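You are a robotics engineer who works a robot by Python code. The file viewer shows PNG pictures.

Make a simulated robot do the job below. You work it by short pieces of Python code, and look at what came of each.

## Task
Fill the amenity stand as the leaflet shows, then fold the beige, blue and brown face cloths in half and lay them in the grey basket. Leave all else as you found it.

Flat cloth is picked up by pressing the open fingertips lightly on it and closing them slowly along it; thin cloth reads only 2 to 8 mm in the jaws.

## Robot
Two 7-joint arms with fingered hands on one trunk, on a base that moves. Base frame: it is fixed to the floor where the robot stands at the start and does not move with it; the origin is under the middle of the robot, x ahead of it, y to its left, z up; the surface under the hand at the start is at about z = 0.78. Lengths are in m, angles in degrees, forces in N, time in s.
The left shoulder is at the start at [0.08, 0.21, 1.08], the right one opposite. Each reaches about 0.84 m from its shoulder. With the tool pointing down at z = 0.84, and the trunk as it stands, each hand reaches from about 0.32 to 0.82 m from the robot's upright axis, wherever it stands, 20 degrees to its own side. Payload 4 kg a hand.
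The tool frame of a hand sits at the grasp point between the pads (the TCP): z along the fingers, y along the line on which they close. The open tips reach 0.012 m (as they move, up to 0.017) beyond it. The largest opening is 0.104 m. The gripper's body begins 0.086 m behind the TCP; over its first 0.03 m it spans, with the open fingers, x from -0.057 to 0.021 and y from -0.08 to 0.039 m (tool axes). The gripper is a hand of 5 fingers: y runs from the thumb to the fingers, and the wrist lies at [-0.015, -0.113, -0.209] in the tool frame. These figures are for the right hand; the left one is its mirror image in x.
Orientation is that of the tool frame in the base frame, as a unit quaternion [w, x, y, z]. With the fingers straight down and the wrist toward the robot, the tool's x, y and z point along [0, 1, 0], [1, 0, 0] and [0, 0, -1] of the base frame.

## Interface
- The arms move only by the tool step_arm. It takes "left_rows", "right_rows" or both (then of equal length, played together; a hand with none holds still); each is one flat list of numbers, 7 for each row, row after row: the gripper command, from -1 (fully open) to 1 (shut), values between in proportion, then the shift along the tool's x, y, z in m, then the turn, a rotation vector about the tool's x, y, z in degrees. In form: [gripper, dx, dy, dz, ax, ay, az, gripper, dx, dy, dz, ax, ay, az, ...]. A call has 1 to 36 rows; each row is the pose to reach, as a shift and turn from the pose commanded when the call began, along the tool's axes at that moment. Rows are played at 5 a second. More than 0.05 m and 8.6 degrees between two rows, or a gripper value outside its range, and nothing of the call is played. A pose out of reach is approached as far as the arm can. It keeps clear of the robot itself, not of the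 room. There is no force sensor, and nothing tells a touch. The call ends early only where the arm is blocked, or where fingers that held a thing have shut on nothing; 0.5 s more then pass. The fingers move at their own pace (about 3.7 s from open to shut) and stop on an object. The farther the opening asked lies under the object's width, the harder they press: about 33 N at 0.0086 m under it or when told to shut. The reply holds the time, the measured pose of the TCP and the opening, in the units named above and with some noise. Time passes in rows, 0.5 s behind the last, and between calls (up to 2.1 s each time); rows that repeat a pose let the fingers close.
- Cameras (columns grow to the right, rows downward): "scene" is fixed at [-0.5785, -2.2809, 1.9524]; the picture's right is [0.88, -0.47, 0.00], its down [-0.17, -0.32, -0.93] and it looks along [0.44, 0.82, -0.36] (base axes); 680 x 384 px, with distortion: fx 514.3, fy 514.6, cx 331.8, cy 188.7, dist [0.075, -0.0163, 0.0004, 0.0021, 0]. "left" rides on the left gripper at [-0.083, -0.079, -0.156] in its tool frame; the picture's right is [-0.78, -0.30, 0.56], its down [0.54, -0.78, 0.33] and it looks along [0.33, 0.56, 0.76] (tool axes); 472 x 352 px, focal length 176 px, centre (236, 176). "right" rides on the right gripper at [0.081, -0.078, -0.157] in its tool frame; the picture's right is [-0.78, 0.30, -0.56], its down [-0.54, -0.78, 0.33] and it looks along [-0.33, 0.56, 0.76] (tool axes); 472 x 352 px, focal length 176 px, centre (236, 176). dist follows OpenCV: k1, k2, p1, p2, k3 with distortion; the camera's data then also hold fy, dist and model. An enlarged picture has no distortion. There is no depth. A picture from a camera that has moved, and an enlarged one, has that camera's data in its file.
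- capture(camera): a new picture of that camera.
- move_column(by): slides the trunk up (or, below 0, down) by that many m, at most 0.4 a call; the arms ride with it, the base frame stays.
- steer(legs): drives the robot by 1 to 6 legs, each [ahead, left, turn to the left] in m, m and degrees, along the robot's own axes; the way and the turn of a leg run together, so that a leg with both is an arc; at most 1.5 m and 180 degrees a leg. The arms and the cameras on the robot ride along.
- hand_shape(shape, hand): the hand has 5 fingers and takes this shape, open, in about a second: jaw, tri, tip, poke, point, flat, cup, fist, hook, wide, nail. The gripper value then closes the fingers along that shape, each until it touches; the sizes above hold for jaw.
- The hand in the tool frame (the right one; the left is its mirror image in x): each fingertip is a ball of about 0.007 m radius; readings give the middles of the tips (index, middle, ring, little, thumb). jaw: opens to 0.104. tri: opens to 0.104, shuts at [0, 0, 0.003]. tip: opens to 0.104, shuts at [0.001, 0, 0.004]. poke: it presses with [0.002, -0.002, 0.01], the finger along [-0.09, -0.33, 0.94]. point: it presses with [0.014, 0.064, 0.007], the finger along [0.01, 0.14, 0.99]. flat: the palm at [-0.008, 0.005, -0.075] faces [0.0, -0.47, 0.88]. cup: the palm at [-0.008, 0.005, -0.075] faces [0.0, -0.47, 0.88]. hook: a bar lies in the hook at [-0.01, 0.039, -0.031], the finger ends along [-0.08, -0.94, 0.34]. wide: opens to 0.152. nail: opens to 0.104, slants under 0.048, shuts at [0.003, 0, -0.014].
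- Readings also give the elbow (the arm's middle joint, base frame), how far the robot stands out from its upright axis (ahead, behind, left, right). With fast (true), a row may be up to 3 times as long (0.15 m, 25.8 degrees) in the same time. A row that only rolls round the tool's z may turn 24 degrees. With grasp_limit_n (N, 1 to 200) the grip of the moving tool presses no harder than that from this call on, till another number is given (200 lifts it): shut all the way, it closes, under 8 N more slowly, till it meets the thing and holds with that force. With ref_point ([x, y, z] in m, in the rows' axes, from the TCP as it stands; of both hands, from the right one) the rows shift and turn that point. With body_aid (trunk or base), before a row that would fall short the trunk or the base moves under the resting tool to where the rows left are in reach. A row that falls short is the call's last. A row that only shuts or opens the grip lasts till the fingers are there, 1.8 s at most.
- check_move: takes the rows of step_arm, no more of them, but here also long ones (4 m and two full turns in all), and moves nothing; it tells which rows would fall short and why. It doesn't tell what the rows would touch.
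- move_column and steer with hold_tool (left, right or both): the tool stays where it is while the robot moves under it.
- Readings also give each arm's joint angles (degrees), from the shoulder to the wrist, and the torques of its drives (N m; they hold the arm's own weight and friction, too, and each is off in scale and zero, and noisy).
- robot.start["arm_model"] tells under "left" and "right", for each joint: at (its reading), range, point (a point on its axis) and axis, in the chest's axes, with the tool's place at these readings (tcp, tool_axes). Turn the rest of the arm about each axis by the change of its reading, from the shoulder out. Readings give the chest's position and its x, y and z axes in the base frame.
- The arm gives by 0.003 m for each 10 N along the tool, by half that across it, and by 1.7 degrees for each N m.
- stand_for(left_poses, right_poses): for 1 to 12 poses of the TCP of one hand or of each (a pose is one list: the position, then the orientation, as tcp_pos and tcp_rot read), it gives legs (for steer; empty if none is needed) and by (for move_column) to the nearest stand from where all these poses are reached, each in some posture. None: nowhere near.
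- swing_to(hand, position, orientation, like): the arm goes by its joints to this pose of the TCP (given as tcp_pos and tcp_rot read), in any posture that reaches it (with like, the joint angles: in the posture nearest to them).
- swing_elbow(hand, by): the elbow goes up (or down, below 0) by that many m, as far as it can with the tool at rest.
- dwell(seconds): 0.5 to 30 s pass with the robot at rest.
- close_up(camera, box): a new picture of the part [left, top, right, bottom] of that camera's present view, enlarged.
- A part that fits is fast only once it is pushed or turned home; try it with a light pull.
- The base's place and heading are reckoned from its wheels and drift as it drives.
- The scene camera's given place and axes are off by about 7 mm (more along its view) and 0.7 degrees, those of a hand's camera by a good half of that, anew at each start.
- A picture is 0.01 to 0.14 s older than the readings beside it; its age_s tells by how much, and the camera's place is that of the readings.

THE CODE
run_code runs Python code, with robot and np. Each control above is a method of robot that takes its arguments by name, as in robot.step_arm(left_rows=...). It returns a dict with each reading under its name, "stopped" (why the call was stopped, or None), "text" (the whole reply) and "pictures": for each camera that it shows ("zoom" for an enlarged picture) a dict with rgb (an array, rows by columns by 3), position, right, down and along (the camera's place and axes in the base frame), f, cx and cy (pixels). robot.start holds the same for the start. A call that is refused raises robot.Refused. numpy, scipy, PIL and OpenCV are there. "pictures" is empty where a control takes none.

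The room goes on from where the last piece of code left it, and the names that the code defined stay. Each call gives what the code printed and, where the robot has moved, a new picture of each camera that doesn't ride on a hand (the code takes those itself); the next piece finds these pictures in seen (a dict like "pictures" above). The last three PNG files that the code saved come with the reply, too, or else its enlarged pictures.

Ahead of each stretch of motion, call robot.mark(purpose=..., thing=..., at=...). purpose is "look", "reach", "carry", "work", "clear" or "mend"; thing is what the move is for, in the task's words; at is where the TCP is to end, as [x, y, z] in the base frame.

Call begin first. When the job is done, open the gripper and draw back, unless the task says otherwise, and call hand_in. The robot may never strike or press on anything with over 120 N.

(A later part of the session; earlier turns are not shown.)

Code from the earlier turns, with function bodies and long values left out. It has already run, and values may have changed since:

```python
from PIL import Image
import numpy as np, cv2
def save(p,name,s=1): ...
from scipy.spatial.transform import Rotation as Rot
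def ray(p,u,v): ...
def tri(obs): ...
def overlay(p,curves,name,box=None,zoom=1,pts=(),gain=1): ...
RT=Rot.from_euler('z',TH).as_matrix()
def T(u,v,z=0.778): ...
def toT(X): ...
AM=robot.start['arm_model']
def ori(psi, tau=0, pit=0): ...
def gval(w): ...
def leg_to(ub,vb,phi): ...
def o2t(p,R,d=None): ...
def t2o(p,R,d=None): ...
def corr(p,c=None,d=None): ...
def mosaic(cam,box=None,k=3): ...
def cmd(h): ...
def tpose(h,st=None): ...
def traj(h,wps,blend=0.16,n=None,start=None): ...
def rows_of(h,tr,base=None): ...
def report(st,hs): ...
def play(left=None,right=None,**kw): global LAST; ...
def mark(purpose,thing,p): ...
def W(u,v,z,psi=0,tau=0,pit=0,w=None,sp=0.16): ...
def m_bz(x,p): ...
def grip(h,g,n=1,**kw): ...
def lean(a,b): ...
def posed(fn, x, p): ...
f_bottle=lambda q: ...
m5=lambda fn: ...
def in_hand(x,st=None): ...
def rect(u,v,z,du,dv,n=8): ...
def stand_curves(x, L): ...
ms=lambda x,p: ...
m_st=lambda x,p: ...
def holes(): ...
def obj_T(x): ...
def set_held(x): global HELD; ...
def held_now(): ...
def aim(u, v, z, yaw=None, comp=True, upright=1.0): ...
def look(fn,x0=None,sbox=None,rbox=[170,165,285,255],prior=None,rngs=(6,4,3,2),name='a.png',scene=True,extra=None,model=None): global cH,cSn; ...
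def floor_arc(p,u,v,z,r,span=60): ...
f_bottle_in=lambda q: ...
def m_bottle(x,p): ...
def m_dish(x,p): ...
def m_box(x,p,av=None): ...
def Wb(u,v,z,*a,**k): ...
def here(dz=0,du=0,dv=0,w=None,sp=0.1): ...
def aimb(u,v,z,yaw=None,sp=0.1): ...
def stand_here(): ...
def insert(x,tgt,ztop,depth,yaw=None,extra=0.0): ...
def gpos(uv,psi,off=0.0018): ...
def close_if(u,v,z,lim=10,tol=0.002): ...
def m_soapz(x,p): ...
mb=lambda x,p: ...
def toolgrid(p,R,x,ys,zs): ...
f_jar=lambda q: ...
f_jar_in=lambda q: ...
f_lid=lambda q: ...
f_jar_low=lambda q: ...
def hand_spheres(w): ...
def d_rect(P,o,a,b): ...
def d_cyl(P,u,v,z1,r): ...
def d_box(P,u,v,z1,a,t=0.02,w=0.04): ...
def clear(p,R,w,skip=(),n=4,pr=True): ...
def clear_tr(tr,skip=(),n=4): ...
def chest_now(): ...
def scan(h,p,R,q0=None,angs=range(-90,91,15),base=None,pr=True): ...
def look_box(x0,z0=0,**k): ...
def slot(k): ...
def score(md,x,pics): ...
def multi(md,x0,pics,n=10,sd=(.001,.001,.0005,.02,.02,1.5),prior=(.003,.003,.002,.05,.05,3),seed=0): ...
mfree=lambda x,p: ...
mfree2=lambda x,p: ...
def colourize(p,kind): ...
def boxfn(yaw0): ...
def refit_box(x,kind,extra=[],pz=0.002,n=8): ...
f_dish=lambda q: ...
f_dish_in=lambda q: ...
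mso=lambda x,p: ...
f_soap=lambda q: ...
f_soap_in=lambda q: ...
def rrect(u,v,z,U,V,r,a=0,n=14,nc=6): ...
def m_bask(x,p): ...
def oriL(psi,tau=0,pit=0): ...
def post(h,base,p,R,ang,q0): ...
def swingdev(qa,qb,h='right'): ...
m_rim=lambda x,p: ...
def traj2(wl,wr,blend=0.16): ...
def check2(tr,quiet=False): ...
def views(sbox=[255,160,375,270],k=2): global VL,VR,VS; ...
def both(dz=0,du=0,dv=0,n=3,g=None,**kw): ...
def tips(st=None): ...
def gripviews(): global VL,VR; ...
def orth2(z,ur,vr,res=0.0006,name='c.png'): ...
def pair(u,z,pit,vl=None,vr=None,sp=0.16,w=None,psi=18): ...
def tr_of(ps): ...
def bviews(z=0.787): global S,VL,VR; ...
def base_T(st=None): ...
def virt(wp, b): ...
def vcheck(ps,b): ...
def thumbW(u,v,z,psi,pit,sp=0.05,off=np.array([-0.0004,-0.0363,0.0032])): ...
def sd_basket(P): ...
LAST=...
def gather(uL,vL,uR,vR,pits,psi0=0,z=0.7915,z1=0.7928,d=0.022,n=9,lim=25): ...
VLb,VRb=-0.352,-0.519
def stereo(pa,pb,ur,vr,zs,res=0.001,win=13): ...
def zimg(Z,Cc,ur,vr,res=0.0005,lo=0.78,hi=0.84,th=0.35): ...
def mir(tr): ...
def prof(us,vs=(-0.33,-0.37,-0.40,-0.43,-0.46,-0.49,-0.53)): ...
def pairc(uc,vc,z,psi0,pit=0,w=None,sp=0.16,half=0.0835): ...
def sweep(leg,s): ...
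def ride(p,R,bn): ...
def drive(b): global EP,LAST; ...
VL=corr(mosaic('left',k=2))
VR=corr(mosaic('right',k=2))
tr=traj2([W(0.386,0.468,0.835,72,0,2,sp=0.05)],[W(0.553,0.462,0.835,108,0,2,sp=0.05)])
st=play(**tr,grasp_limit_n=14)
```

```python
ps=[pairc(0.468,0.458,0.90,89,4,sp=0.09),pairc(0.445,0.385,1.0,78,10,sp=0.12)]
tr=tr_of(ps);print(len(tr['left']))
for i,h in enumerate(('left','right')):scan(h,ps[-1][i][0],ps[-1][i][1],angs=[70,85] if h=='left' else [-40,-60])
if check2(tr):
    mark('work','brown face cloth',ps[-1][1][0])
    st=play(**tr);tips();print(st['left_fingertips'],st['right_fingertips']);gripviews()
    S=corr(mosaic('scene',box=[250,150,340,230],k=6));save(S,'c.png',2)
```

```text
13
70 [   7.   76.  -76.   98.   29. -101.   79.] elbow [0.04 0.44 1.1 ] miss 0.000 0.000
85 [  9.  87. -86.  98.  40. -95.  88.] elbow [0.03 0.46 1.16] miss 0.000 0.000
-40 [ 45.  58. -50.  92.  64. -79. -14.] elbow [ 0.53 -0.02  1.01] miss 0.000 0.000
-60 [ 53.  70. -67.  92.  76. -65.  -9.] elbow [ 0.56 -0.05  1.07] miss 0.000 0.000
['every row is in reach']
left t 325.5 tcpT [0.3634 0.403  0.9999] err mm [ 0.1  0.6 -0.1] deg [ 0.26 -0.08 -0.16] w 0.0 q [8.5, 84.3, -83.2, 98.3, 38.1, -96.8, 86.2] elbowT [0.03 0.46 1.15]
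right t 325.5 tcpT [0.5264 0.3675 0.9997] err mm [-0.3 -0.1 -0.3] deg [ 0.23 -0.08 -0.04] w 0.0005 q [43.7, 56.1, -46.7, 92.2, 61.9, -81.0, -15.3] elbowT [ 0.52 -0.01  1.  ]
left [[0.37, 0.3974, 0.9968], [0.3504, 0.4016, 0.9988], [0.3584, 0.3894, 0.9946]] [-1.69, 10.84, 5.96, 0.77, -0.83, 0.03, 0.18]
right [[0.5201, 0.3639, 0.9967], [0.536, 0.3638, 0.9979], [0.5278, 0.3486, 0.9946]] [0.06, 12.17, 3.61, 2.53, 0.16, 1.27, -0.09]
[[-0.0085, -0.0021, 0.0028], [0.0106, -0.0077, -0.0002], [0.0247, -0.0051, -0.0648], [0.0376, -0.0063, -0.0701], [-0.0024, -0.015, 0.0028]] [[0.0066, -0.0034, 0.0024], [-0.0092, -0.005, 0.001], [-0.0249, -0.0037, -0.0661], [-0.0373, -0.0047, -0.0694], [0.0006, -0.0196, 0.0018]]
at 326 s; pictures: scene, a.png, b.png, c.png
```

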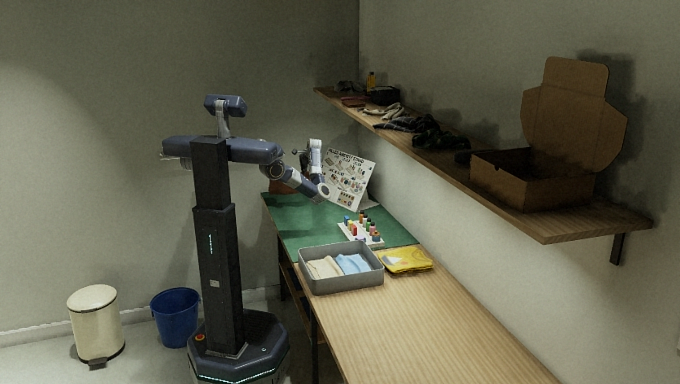

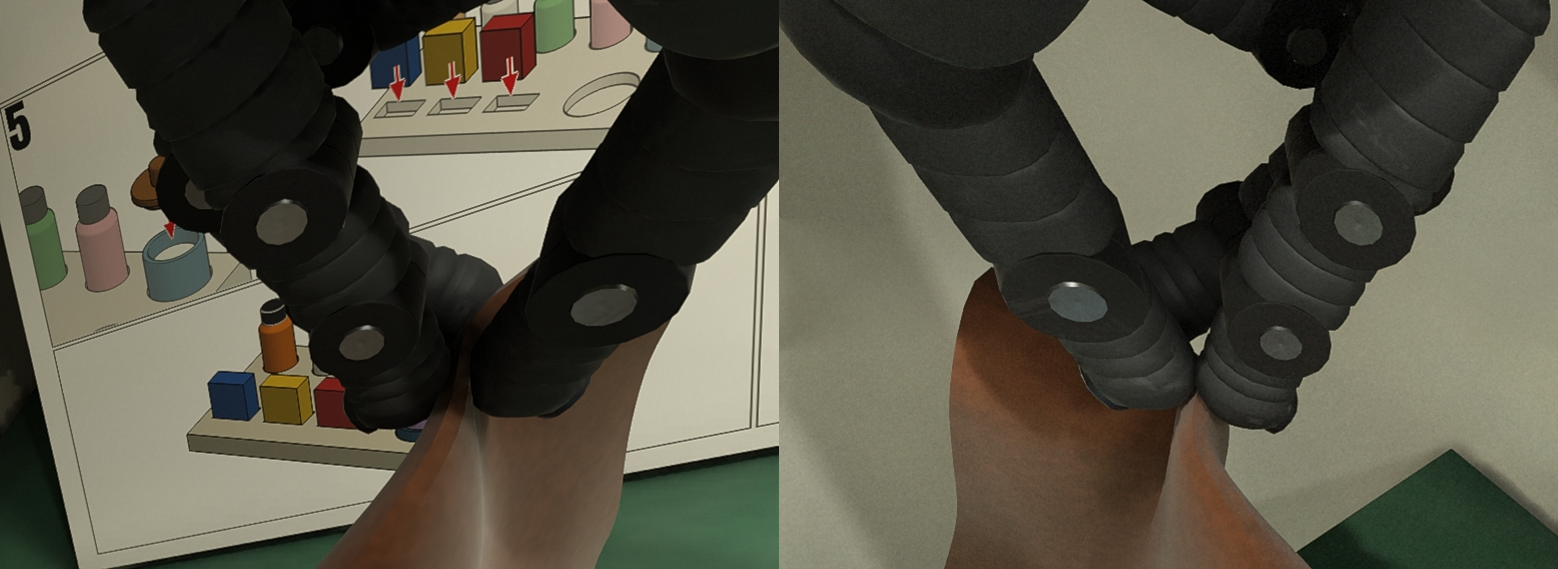

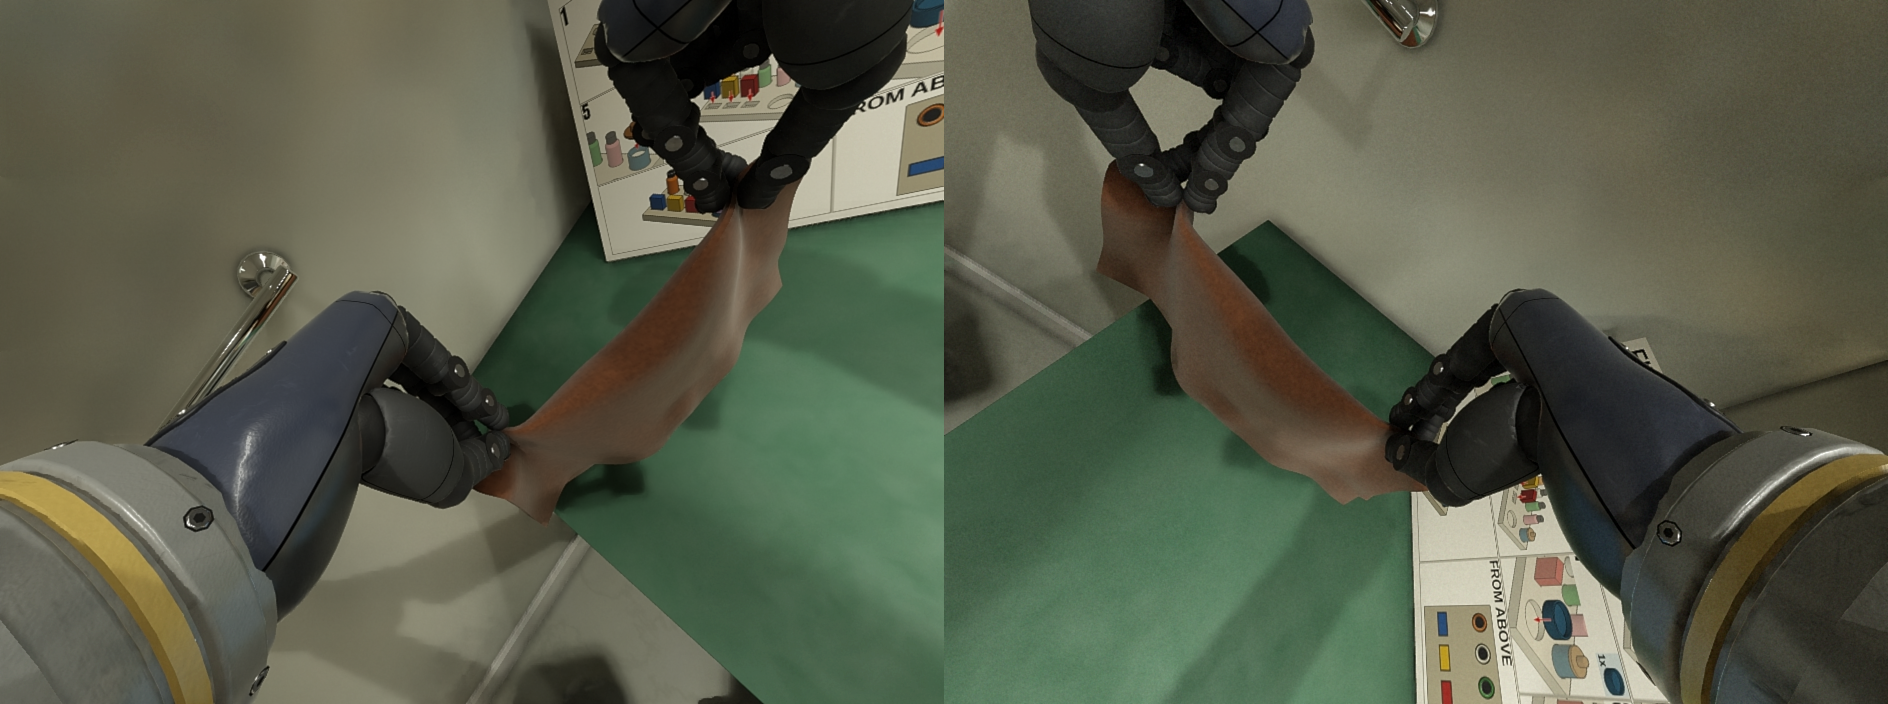

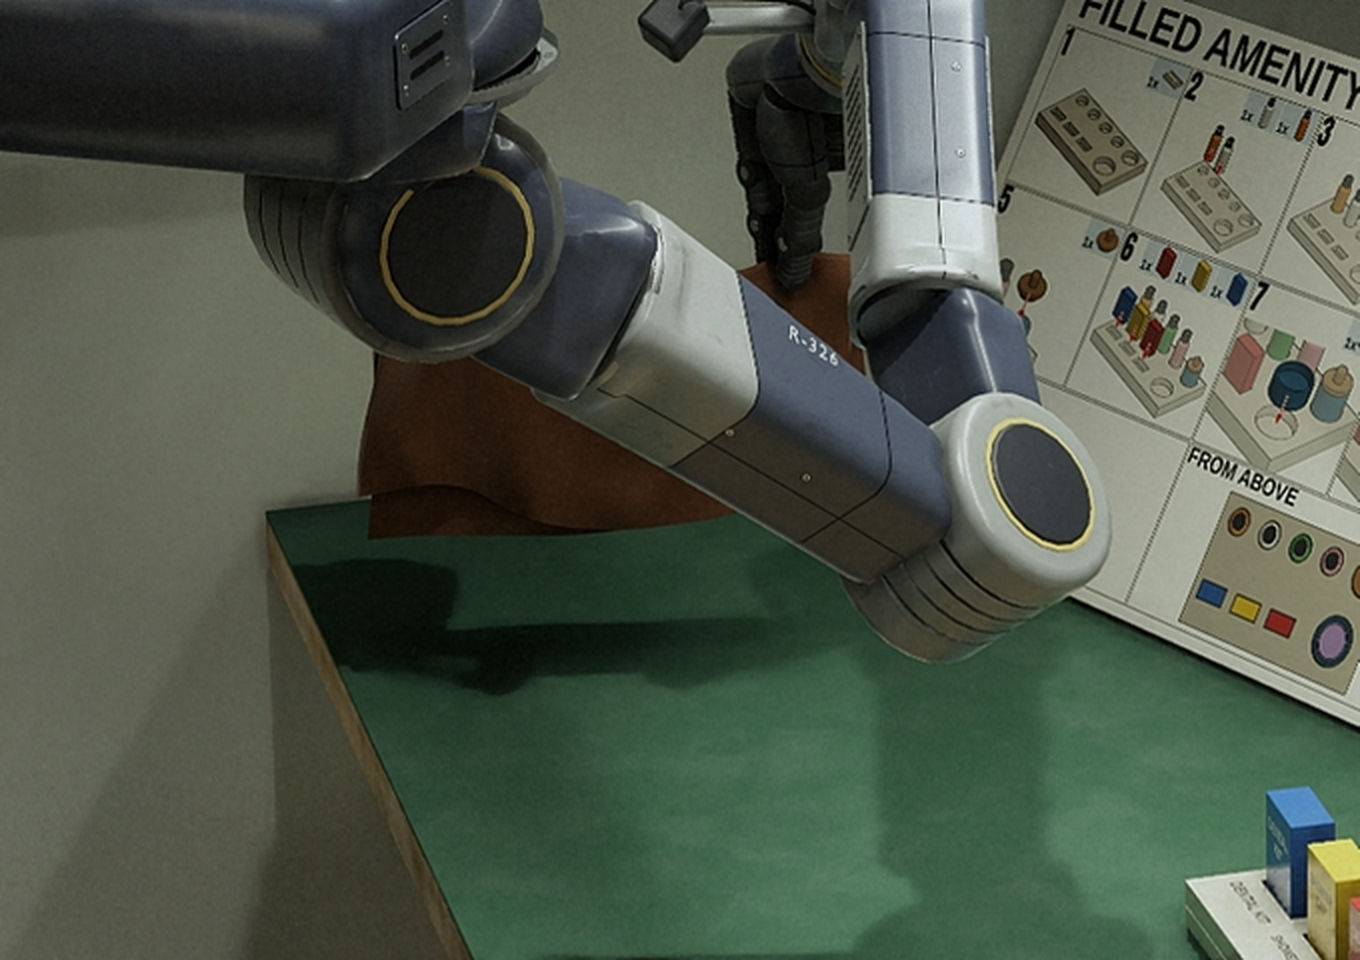

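```python
cs=[]
for a,b_ in [((545,522),(153,270)),((782,287),(399,502)),((778,260),(427,499))]:
    X,e=tri([(VL,*a),(VR,*b_)]);print(toT(X).round(4),np.round(e,4));cs.append(X)
for px in[(360,495),(369,538)]:
    o,d=ray(S,px[0]/2,px[1]/2);oo,dd=toT(o),toT(d);print((oo+dd*(toT(cs[0])[1]+(0 if px[1]<500 else 0.015)-oo[1])/dd[1]).round(4))
b=(0.02,-0.17,-14);leg=leg_to(*b);u0,v0,f0=base_T();print(leg)
for s in np.linspace(0,1,9):
    bn=sweep(leg,s);print(np.round(bn,2),[toT(ride(X,np.eye(3),bn)[0]).round(3).tolist() for X in cs[:2]],toT(ride(o2t(np.array(LAST['right_elbow']),np.eye(3))[0],np.eye(3),bn)[0]).round(2))
print(vcheck([pairc(0.63,-0.435,0.95,0,10),pairc(0.52,-0.435,0.83,0,10),pairc(0.42,-0.435,0.93,0,3),pairc(0.56,-0.435,0.83,0,3)],b))
```

```text
[0.3254 0.3922 0.8931] [0.0019 0.0019]
[0.5534 0.3538 0.8805] [0.0001 0.0001]
[0.572  0.3648 0.8846] [0.0011 0.0011]
[0.329  0.3922 0.8878]
[0.3345 0.4072 0.8595]
[-0.10716715642392806, -0.1473601155234592, -71.1]
[ 0.06 -0.01 57.09] [[0.325, 0.392, 0.893], [0.553, 0.354, 0.881]] [ 0.52 -0.01  1.  ]
[ 0.07 -0.03 48.2 ] [[0.391, 0.325, 0.893], [0.61, 0.252, 0.881]] [ 0.52 -0.1   1.  ]
[ 0.07 -0.05 39.32] [[0.445, 0.248, 0.893], [0.65, 0.142, 0.881]] [ 0.5 -0.2  1. ]
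[ 0.07 -0.08 30.43] [[0.487, 0.164, 0.893], [0.673, 0.027, 0.881]] [ 0.48 -0.28  1.  ]
[ 0.07 -0.1  21.54] [[0.515, 0.074, 0.893], [0.678, -0.089, 0.881]] [ 0.44 -0.37  1.  ]
[ 0.06 -0.12 12.65] [[0.529, -0.019, 0.893], [0.665, -0.206, 0.881]] [ 0.38 -0.44  1.  ]
[ 0.05 -0.14  3.77] [[0.529, -0.113, 0.893], [0.634, -0.318, 0.881]] [ 0.32 -0.51  1.  ]
[ 0.04 -0.16 -5.12] [[0.514, -0.205, 0.893], [0.586, -0.425, 0.881]] [ 0.25 -0.56  1.  ]
[  0.02  -0.18 -14.01] [[0.485, -0.295, 0.893], [0.522, -0.523, 0.881]] [ 0.16 -0.61  1.  ]
['every row is in reach']
at 326 s; pictures: scene
```

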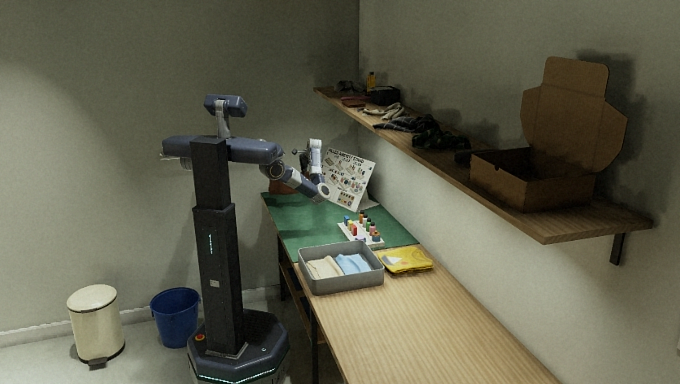

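```python
mark('carry','brown face cloth',T(0.53,-0.52,1.03))
st=play(**tr_of([pairc(0.443,0.38,1.03,78,11,sp=0.1)]))
if not st['stopped']:
    st=drive((0.02,-0.175,-15))
    bviews(0.79)
```

```text
left t 327.9 tcpT [0.3614 0.3979 1.0297] err mm [ 0.1  0.5 -0.3] deg [-0.09 -0.05 -0.22] w 0.0 q [7.6, 86.9, -80.0, 99.5, 39.4, -100.4, 85.5] elbowT [0.04 0.46 1.16]
right t 327.9 tcpT [0.5245 0.3628 1.0297] err mm [-0.2  0.2 -0.3] deg [ 0.2   0.1  -0.14] w 0.0005 q [43.4, 59.1, -44.1, 93.2, 64.2, -83.7, -13.3] elbowT [ 0.53 -0.    1.01]
[-0.10799507515188882, -0.15355583339647802, -72.1] None [  0.013  -0.176 -17.01 ] 331.8
left [ 0.4876 -0.3522  1.0293] elbow [ 0.453 -0.026  1.159]
right [ 0.4991 -0.5187  1.0291] elbow [ 0.142 -0.623  1.013]
at 333 s; pictures: scene, a.png, b.png, c.png
```

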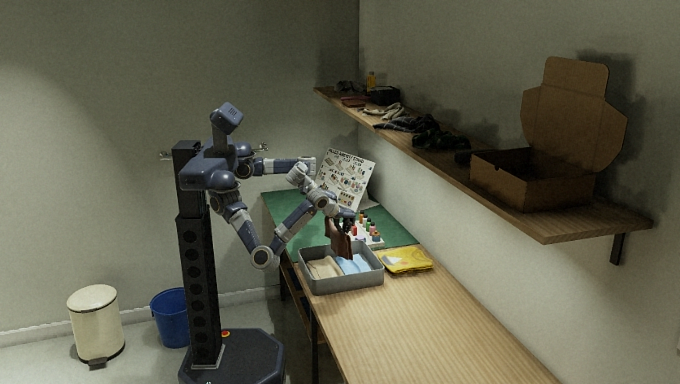

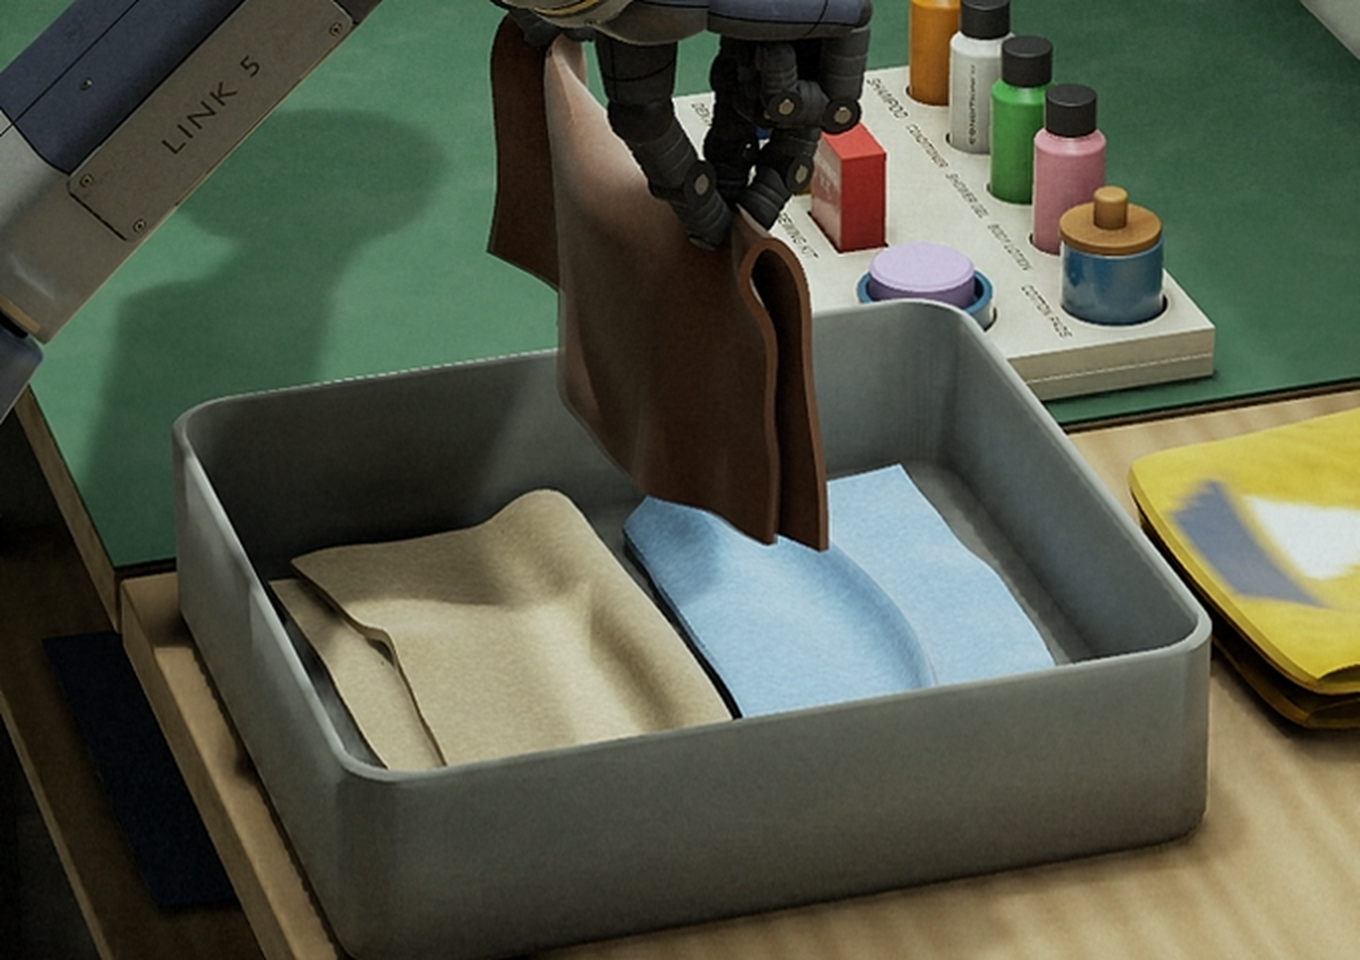

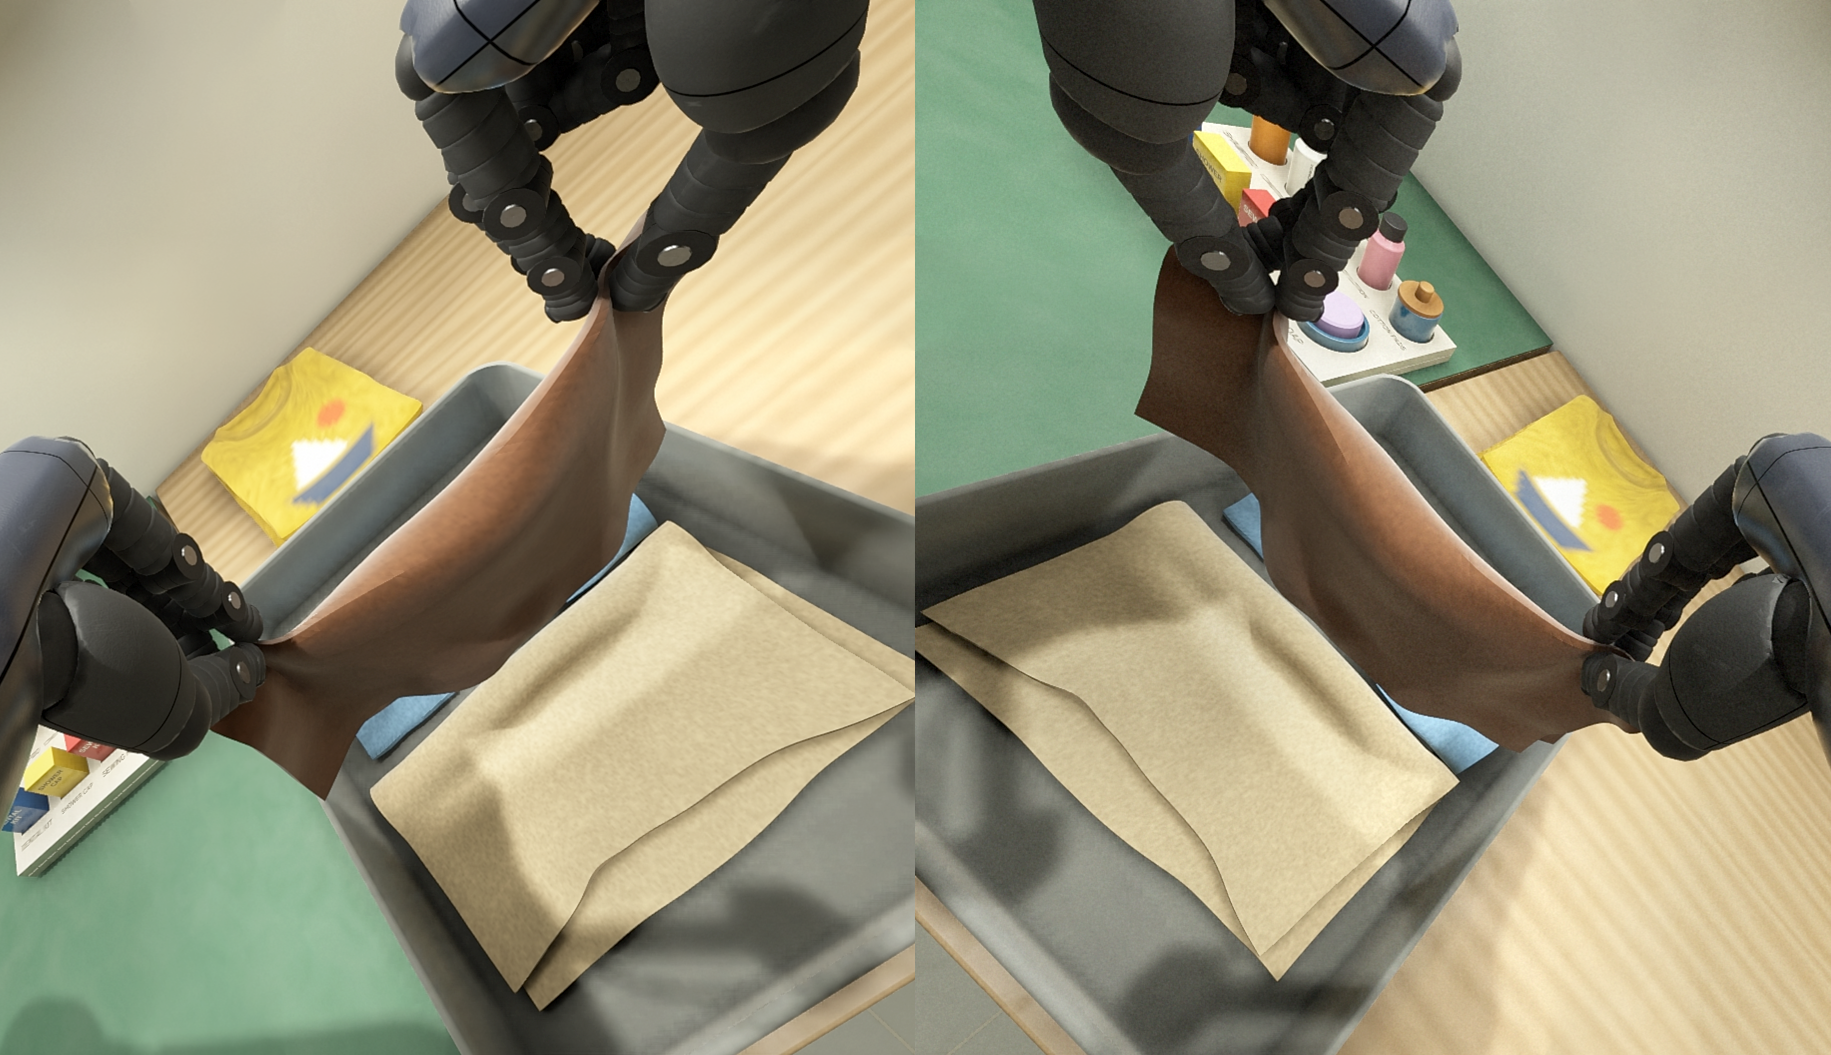

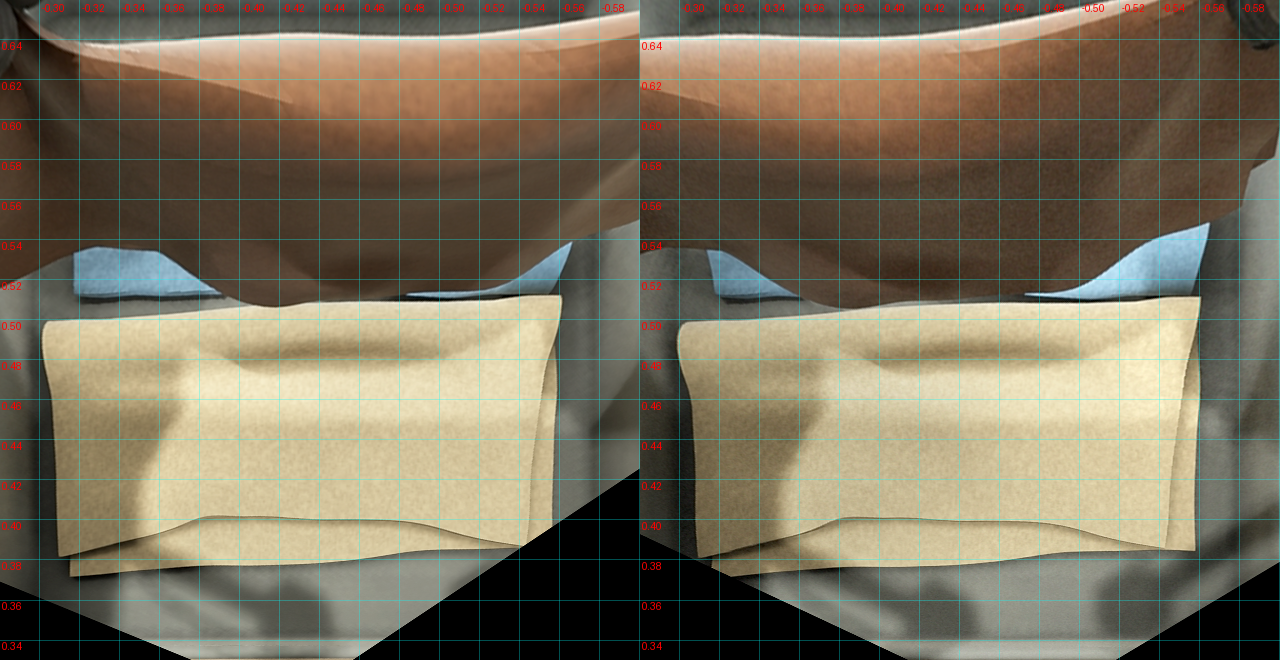

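```python
mark('carry','brown face cloth',T(0.570,VRb,0.832))
ps=[pair(0.445,0.985,6,sp=0.12),pair(0.432,0.950,3,sp=0.08),pair(0.478,0.905,3,sp=0.07),pair(0.520,0.873,3,sp=0.07),pair(0.552,0.848,3,sp=0.07),pair(0.570,0.832,3,sp=0.06)]
tr=tr_of(ps);print(len(tr['left']));clear_tr(tr['right'],n=1);clear_tr(mir(tr['left']),n=1)
if check2(tr):
    st=play(**tr);tips();bviews(0.80)
```

```text
23
[(17.7, 'basket', 'little0', 22)]
[(16.4, 'basket', 'little0', 22)]
['every row is in reach']
left t 338.4 tcpT [ 0.5695 -0.3518  0.8325] err mm [-0.5  0.2  0.5] deg [ 0.11  0.19 -0.2 ] w 0.0 q [12.1, 69.5, -93.9, 76.1, 31.6, -67.9, 76.1] elbowT [0.44 0.   1.08]
right t 338.4 tcpT [ 0.5701 -0.5191  0.8325] err mm [ 0.1 -0.1  0.5] deg [ 0.01 -0.24 -0.21] w 0.0004 q [32.8, 49.0, -53.2, 67.4, 51.6, -61.6, -22.0] elbowT [ 0.16 -0.57  0.97]
left [[0.5695, -0.361, 0.8281], [0.574, -0.3435, 0.8293], [0.5653, -0.3504, 0.8293]] [-1.28, 11.83, 5.62, 2.53, -0.74, 0.21, 0.25]
right [[0.5646, -0.5146, 0.8311], [0.5689, -0.5288, 0.83], [0.5522, -0.5261, 0.8299]] [0.11, 12.33, 3.21, 5.03, 0.09, 1.29, -0.01]
at 338 s; pictures: scene, a.png, b.png, c.png
```

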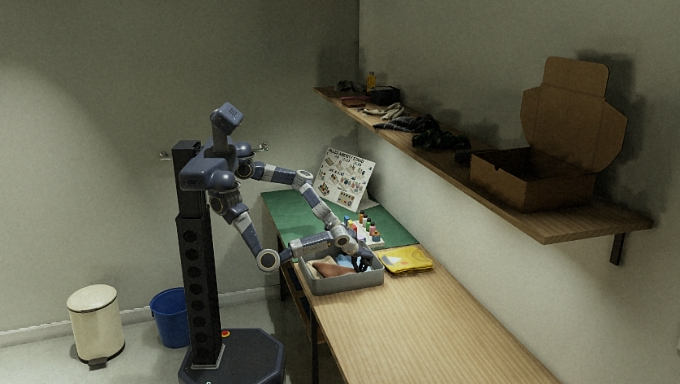

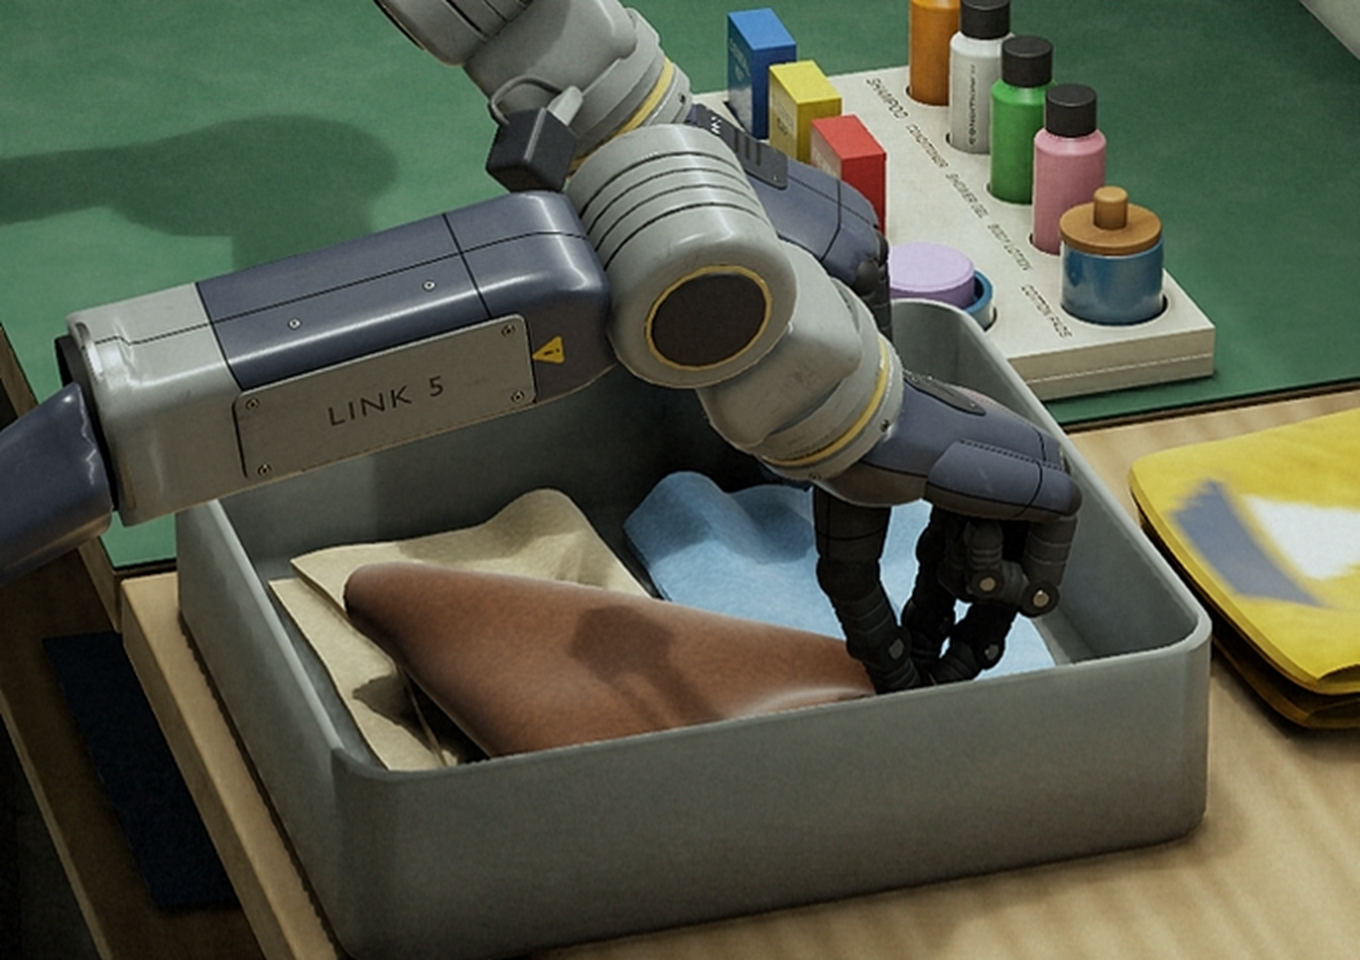

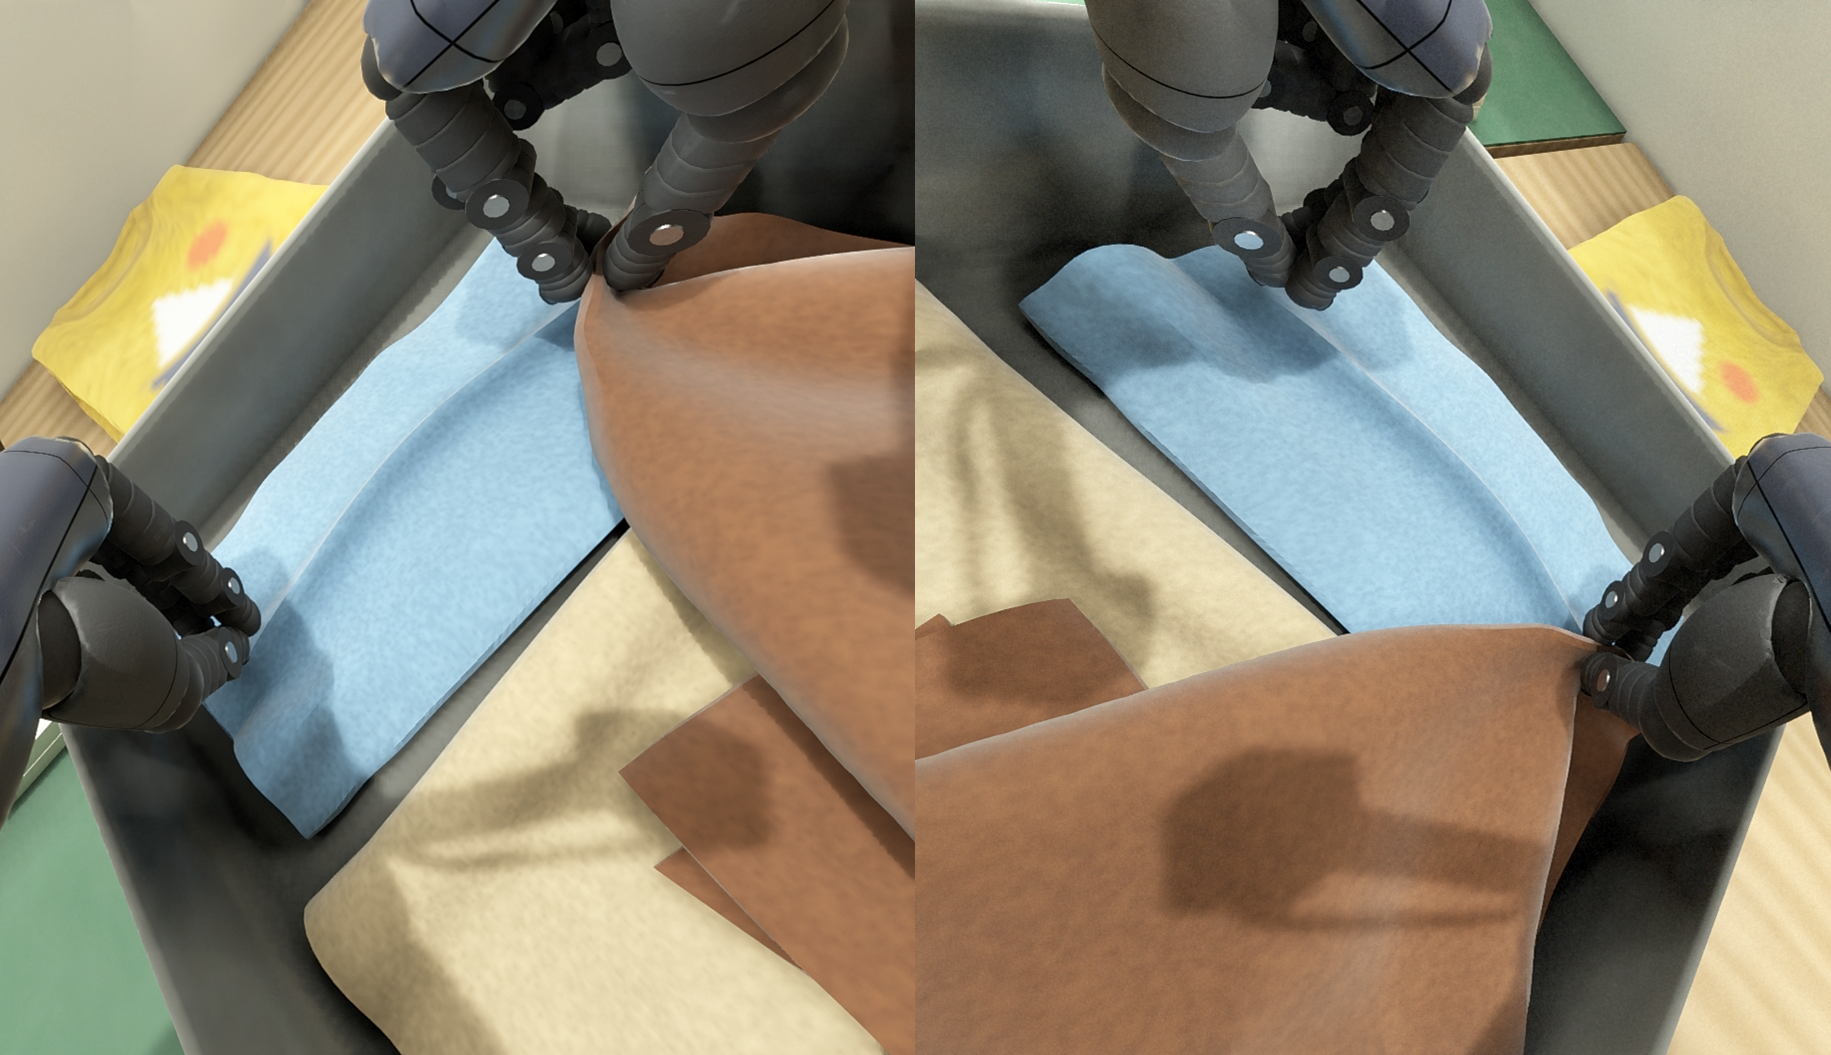

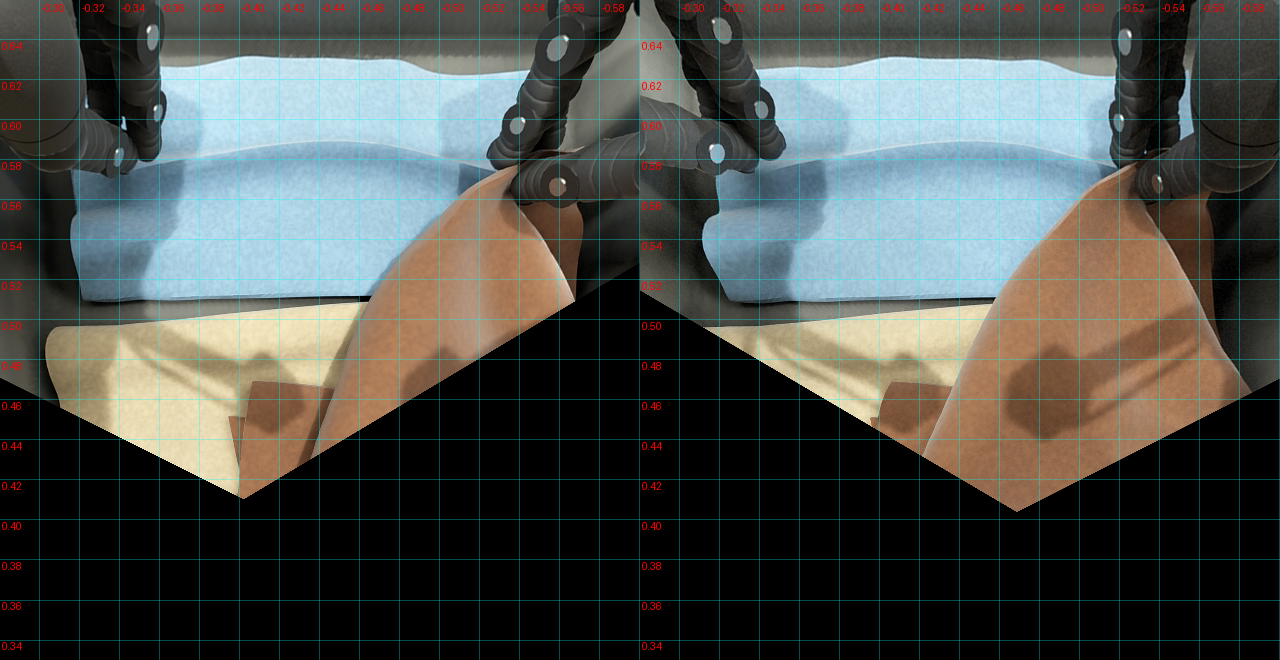

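```python
def pairR(psi0,roll,pit=0):
    # pair frame in base axes: x ahead, y left, z up; roll>0 lowers the left side
    return RT@Rot.from_euler('z',psi0,degrees=True).as_matrix()@Rot.from_euler('x',-roll,degrees=True).as_matrix()
def pairG(pr,psi0,roll,pit=0,wl=None,wr=None,sp=0.14,d=0.167,back=0.0,yaw=18):
    Rp=pairR(psi0,roll);P=T(*pr)
    return ((P+Rp@np.array([0,d,back]),Rp@RT.T@ori(-yaw,0,pit),None if wl is None else gval(wl),sp),(P,Rp@RT.T@ori(yaw,0,pit),None if wr is None else gval(wr),sp))
def best_ik(h,p,R):
    o=[x for x in scan(h,p,R,angs=range(0,121,20) if h=='left' else range(-120,1,20),pr=False) if x[3]<1e-3]
    if not o:return None
    rg=np.array(AM[h]['range']);m=[(np.min(np.minimum(x[1]-rg[:,0],rg[:,1]-x[1])),x[0],x[1].round(),x[2].round(2)) for x in o]
    return max(m,key=lambda a:a[0])
for pr in[(0.50,-0.17,1.07),(0.54,-0.1,1.07)]:
  for psi0 in(-15,10,35):
    for roll in(55,):
        pl,prr=pairG(pr,psi0,roll,0)
        print(pr,psi0,roll,toT(pl[0]).round(2),best_ik('left',*pl[:2]),best_ik('right',*prr[:2]))
```

```text
(0.5, -0.17, 1.07) -15 55 [ 0.52 -0.08  0.93] (np.float64(30.698892754253578), 20, array([ 76.,  25., -47.,  92.,  88., -83., -14.]), array([0.2 , 0.11, 0.9 ])) (np.float64(6.156898614742985), -120, array([ -48.,  102., -118.,   30.,   71., -109.,   29.]), array([ 0.29, -0.27,  1.25]))
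(0.5, -0.17, 1.07) 10 55 [ 0.48 -0.08  0.93] (np.float64(10.456072215489911), 120, array([  93.,   92., -137.,  118.,   84.,   24.,   40.]), array([0.21, 0.29, 1.2 ])) (np.float64(13.932037033613682), -120, array([ -35.,  110., -113.,   62.,   69.,  -97.,   28.]), array([ 0.3 , -0.33,  1.29]))
(0.5, -0.17, 1.07) 35 55 [ 0.45 -0.09  0.93] None (np.float64(22.17703245039924), -100, array([-19., 102., -93.,  84.,  50., -92.,  13.]), array([ 0.32, -0.41,  1.24]))
(0.54, -0.1, 1.07) -15 55 [ 0.56 -0.01  0.93] (np.float64(25.014028812964938), 40, array([ 82.,  43., -60.,  75., 107., -78., -22.]), array([0.22, 0.19, 0.95])) None
(0.54, -0.1, 1.07) 10 55 [ 0.52 -0.01  0.93] (np.float64(10.232253426882295), 120, array([  97.,   92., -131.,  105.,   46.,   26.,   82.]), array([0.19, 0.3 , 1.21])) (np.float64(22.11382715388821), -120, array([ -53.,  102., -118.,   28.,   68.,  -92.,   14.]), array([ 0.28, -0.24,  1.25]))
(0.54, -0.1, 1.07) 35 55 [ 0.49 -0.02  0.93] None (np.float64(25.316453373734703), 0, array([-63.,  66.,   0.,  60., -41., -90., -38.]), array([ 0.21, -0.21,  1.04]))
at 338 s; pictures: none, as the robot has not moved
```

```python
print(toT(ori(60,-57,0)[:,0]).round(2),toT(ori(60,-57,0)[:,2]).round(2))
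for w in[W(0.49,-0.47,1.0,40,-35),W(0.50,-0.43,1.145,55,-55),W(0.54,-0.02,1.14,60,-57),W(0.54,-0.02,1.04,60,-57),W(0.47,-0.13,0.92,35,-35),W(0.42,-0.2,0.81,15,0)]:
    print(toT(w[0]).round(2));scan('right',w[0],w[1],angs=[-20,-45,-70])
w=W(0.46,0.22,0.95,-18,0,5);scan('left',w[0],w[1],angs=[50,80])
print(LAST['left_fingertips'],LAST['right_fingertips'])
```

```text
[-0.47  0.27 -0.84] [ 0.73 -0.42 -0.54]
[ 0.49 -0.47  1.  ]
-20 [ 20.  40. -32. 111.  23. -92. -42.] elbow [ 0.17 -0.52  0.94] miss 0.000 0.000
-45 [ 40.  55. -60. 111.  37. -82. -24.] elbow [ 0.15 -0.61  1.  ] miss 0.000 0.000
-70 [ 48.  74. -78. 111.  47. -68.  -8.] elbow [ 0.14 -0.67  1.09] miss 0.000 0.000
[ 0.5  -0.43  1.14]
-20 [  9.  56. -23. 115.  27. -99. -54.] elbow [ 0.24 -0.51  0.99] miss 0.000 0.000
-45 [ 29.  68. -46. 115.  42. -87. -37.] elbow [ 0.21 -0.61  1.05] miss 0.000 0.000
-70 [ 42.  85. -62. 115.  53. -72. -22.] elbow [ 0.17 -0.66  1.14] miss 0.000 0.000
[ 0.54 -0.02  1.14]
-20 [-56.  70. -21.  65. -20. -82. -31.] elbow [ 0.25 -0.23  1.06] miss 0.000 0.000
-45 [-44.  77. -45.  65.  -0. -84. -18.] elbow [ 0.3  -0.28  1.1 ] miss 0.000 0.000
-70 [-37.  88. -67.  65.  20. -82.  -5.] elbow [ 0.32 -0.32  1.16] miss 0.000 0.000
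[ 0.54 -0.02  1.04]
-20 [-54.  57. -24.  67. -23. -74. -25.] elbow [ 0.23 -0.26  1.  ] miss 0.000 0.000
-45 [-42.  66. -51.  67.  -6. -77. -11.] elbow [ 0.28 -0.3   1.04] miss 0.000 0.000
-70 [-35.  78. -74.  67.  12. -77.   3.] elbow [ 0.31 -0.33  1.11] miss 0.000 0.000
[ 0.47 -0.13  0.92]
-20 [-42.  40. -31.  85. -20. -91.   2.] elbow [ 0.2  -0.33  0.94] miss 0.000 0.000
-45 [-26.  52. -61.  85.  -1. -94.  19.] elbow [ 0.26 -0.38  0.99] miss 0.000 0.000
-70 [-20.  68. -82.  85.  19. -92.  35.] elbow [ 0.31 -0.41  1.07] miss 0.000 0.000
[ 0.42 -0.2   0.81]
-20 [ -2.  22. -55.  99.   1. -78.  28.] elbow [ 0.12 -0.44  0.9 ] miss 0.000 0.000
-45 [ 11.  40. -83.  99.  13. -76.  48.] elbow [ 0.19 -0.51  0.95] miss 0.000 0.000
-70 [ 11.  59. -99.  99.  24. -70.  66.] elbow [ 0.25 -0.54  1.02] miss 0.000 0.000
50 [ 105.  122. -128.  103.  162.  -23.  -60.] elbow [0.15 0.25 1.35] miss 0.018 0.352
80 [ 105.  122. -128.  103.  162.  -23.  -60.] elbow [0.15 0.25 1.35] miss 0.018 0.253
[[-0.0087, 0.0026, 0.0045], [0.0093, 0.0016, 0.0033], [0.0253, -0.0063, -0.0598], [0.0353, -0.0076, -0.0654], [0.0001, -0.0046, 0.003]] [[0.0059, -0.0039, 0.0012], [-0.0089, -0.0043, 0.0023], [-0.0249, -0.0037, -0.0661], [-0.0373, -0.0047, -0.0694], [-0.0011, -0.0193, 0.0016]]
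at 338 s; pictures: none, as the robot has not moved
```

```python
wl=[W(0.555,-0.31,0.905,-18,0,3,w=0.02,sp=0.12),W(0.53,-0.13,0.94,-12,0,8,w=0.05,sp=0.2),W(0.51,0.08,0.935,0,0,12,w=0.06,sp=0.2),W(0.50,0.22,0.92,8,0,15,w=0.06,sp=0.2)]
wr=[W(0.535,-0.508,0.885,20,-3,2,sp=0.08),W(0.475,-0.465,1.0,38,-30,0,sp=0.1),W(0.475,-0.42,1.145,55,-55,0,sp=0.11),W(0.53,-0.05,1.14,60,-57,0,sp=0.14)]
tr=traj2(wl,wr);print(len(tr['left']))
if check2(tr):
    mark('mend','brown face cloth',wr[-1][0])
    st=play(**tr);tips();print(st['right_fingertips'])
    S=corr(mosaic('scene',box=[270,140,390,260],k=6));save(S,'a.png',1.5)
    VL=corr(mosaic('left',k=2));VR=corr(mosaic('right',k=2));Image.fromarray(np.hstack([VL['rgb'][:704],VR['rgb'][:704]])).save('b.png')
    S2=corr(mosaic('scene',box=[295,235,385,295],k=6));overlay(S2,[],'c.png',zoom=2,gain=1.2)
```

```text
35
['every row is in reach']
left t 348.8 tcpT [0.4991 0.2204 0.9191] err mm [-0.9  0.4 -0.9] deg [ 0.05  0.03 -0.19] w 0.0581 q [81.7, 15.4, -17.4, 115.4, 33.6, -84.4, -26.8] elbowT [0.18 0.07 0.88]
right t 348.8 tcpT [ 0.528  -0.0501  1.139 ] err mm [-2.  -0.1 -1. ] deg [ 0.09 -0.12 -0.22] w 0.0004 q [-29.8, 89.4, -70.7, 75.1, 23.4, -85.1, -2.1] elbowT [ 0.33 -0.35  1.17]
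left [[0.5361, 0.2168, 0.9251], [0.5336, 0.2339, 0.9256], [0.4645, 0.2163, 0.9069]] [-1.3, 5.12, 1.4, 5.11, 0.62, 1.0, 0.19]
right [[0.5243, -0.0529, 1.1317], [0.5317, -0.0571, 1.1452], [0.5202, -0.0675, 1.1381]] [0.29, 14.87, 4.81, 0.34, -1.23, 0.75, -0.05]
[[0.0071, -0.0042, 0.0025], [-0.0089, -0.0043, 0.0023], [-0.0249, -0.0037, -0.0661], [-0.0373, -0.0047, -0.0694], [-0.0002, -0.019, 0.0022]]
at 353 s; pictures: scene, a.png, b.png, c.png
```

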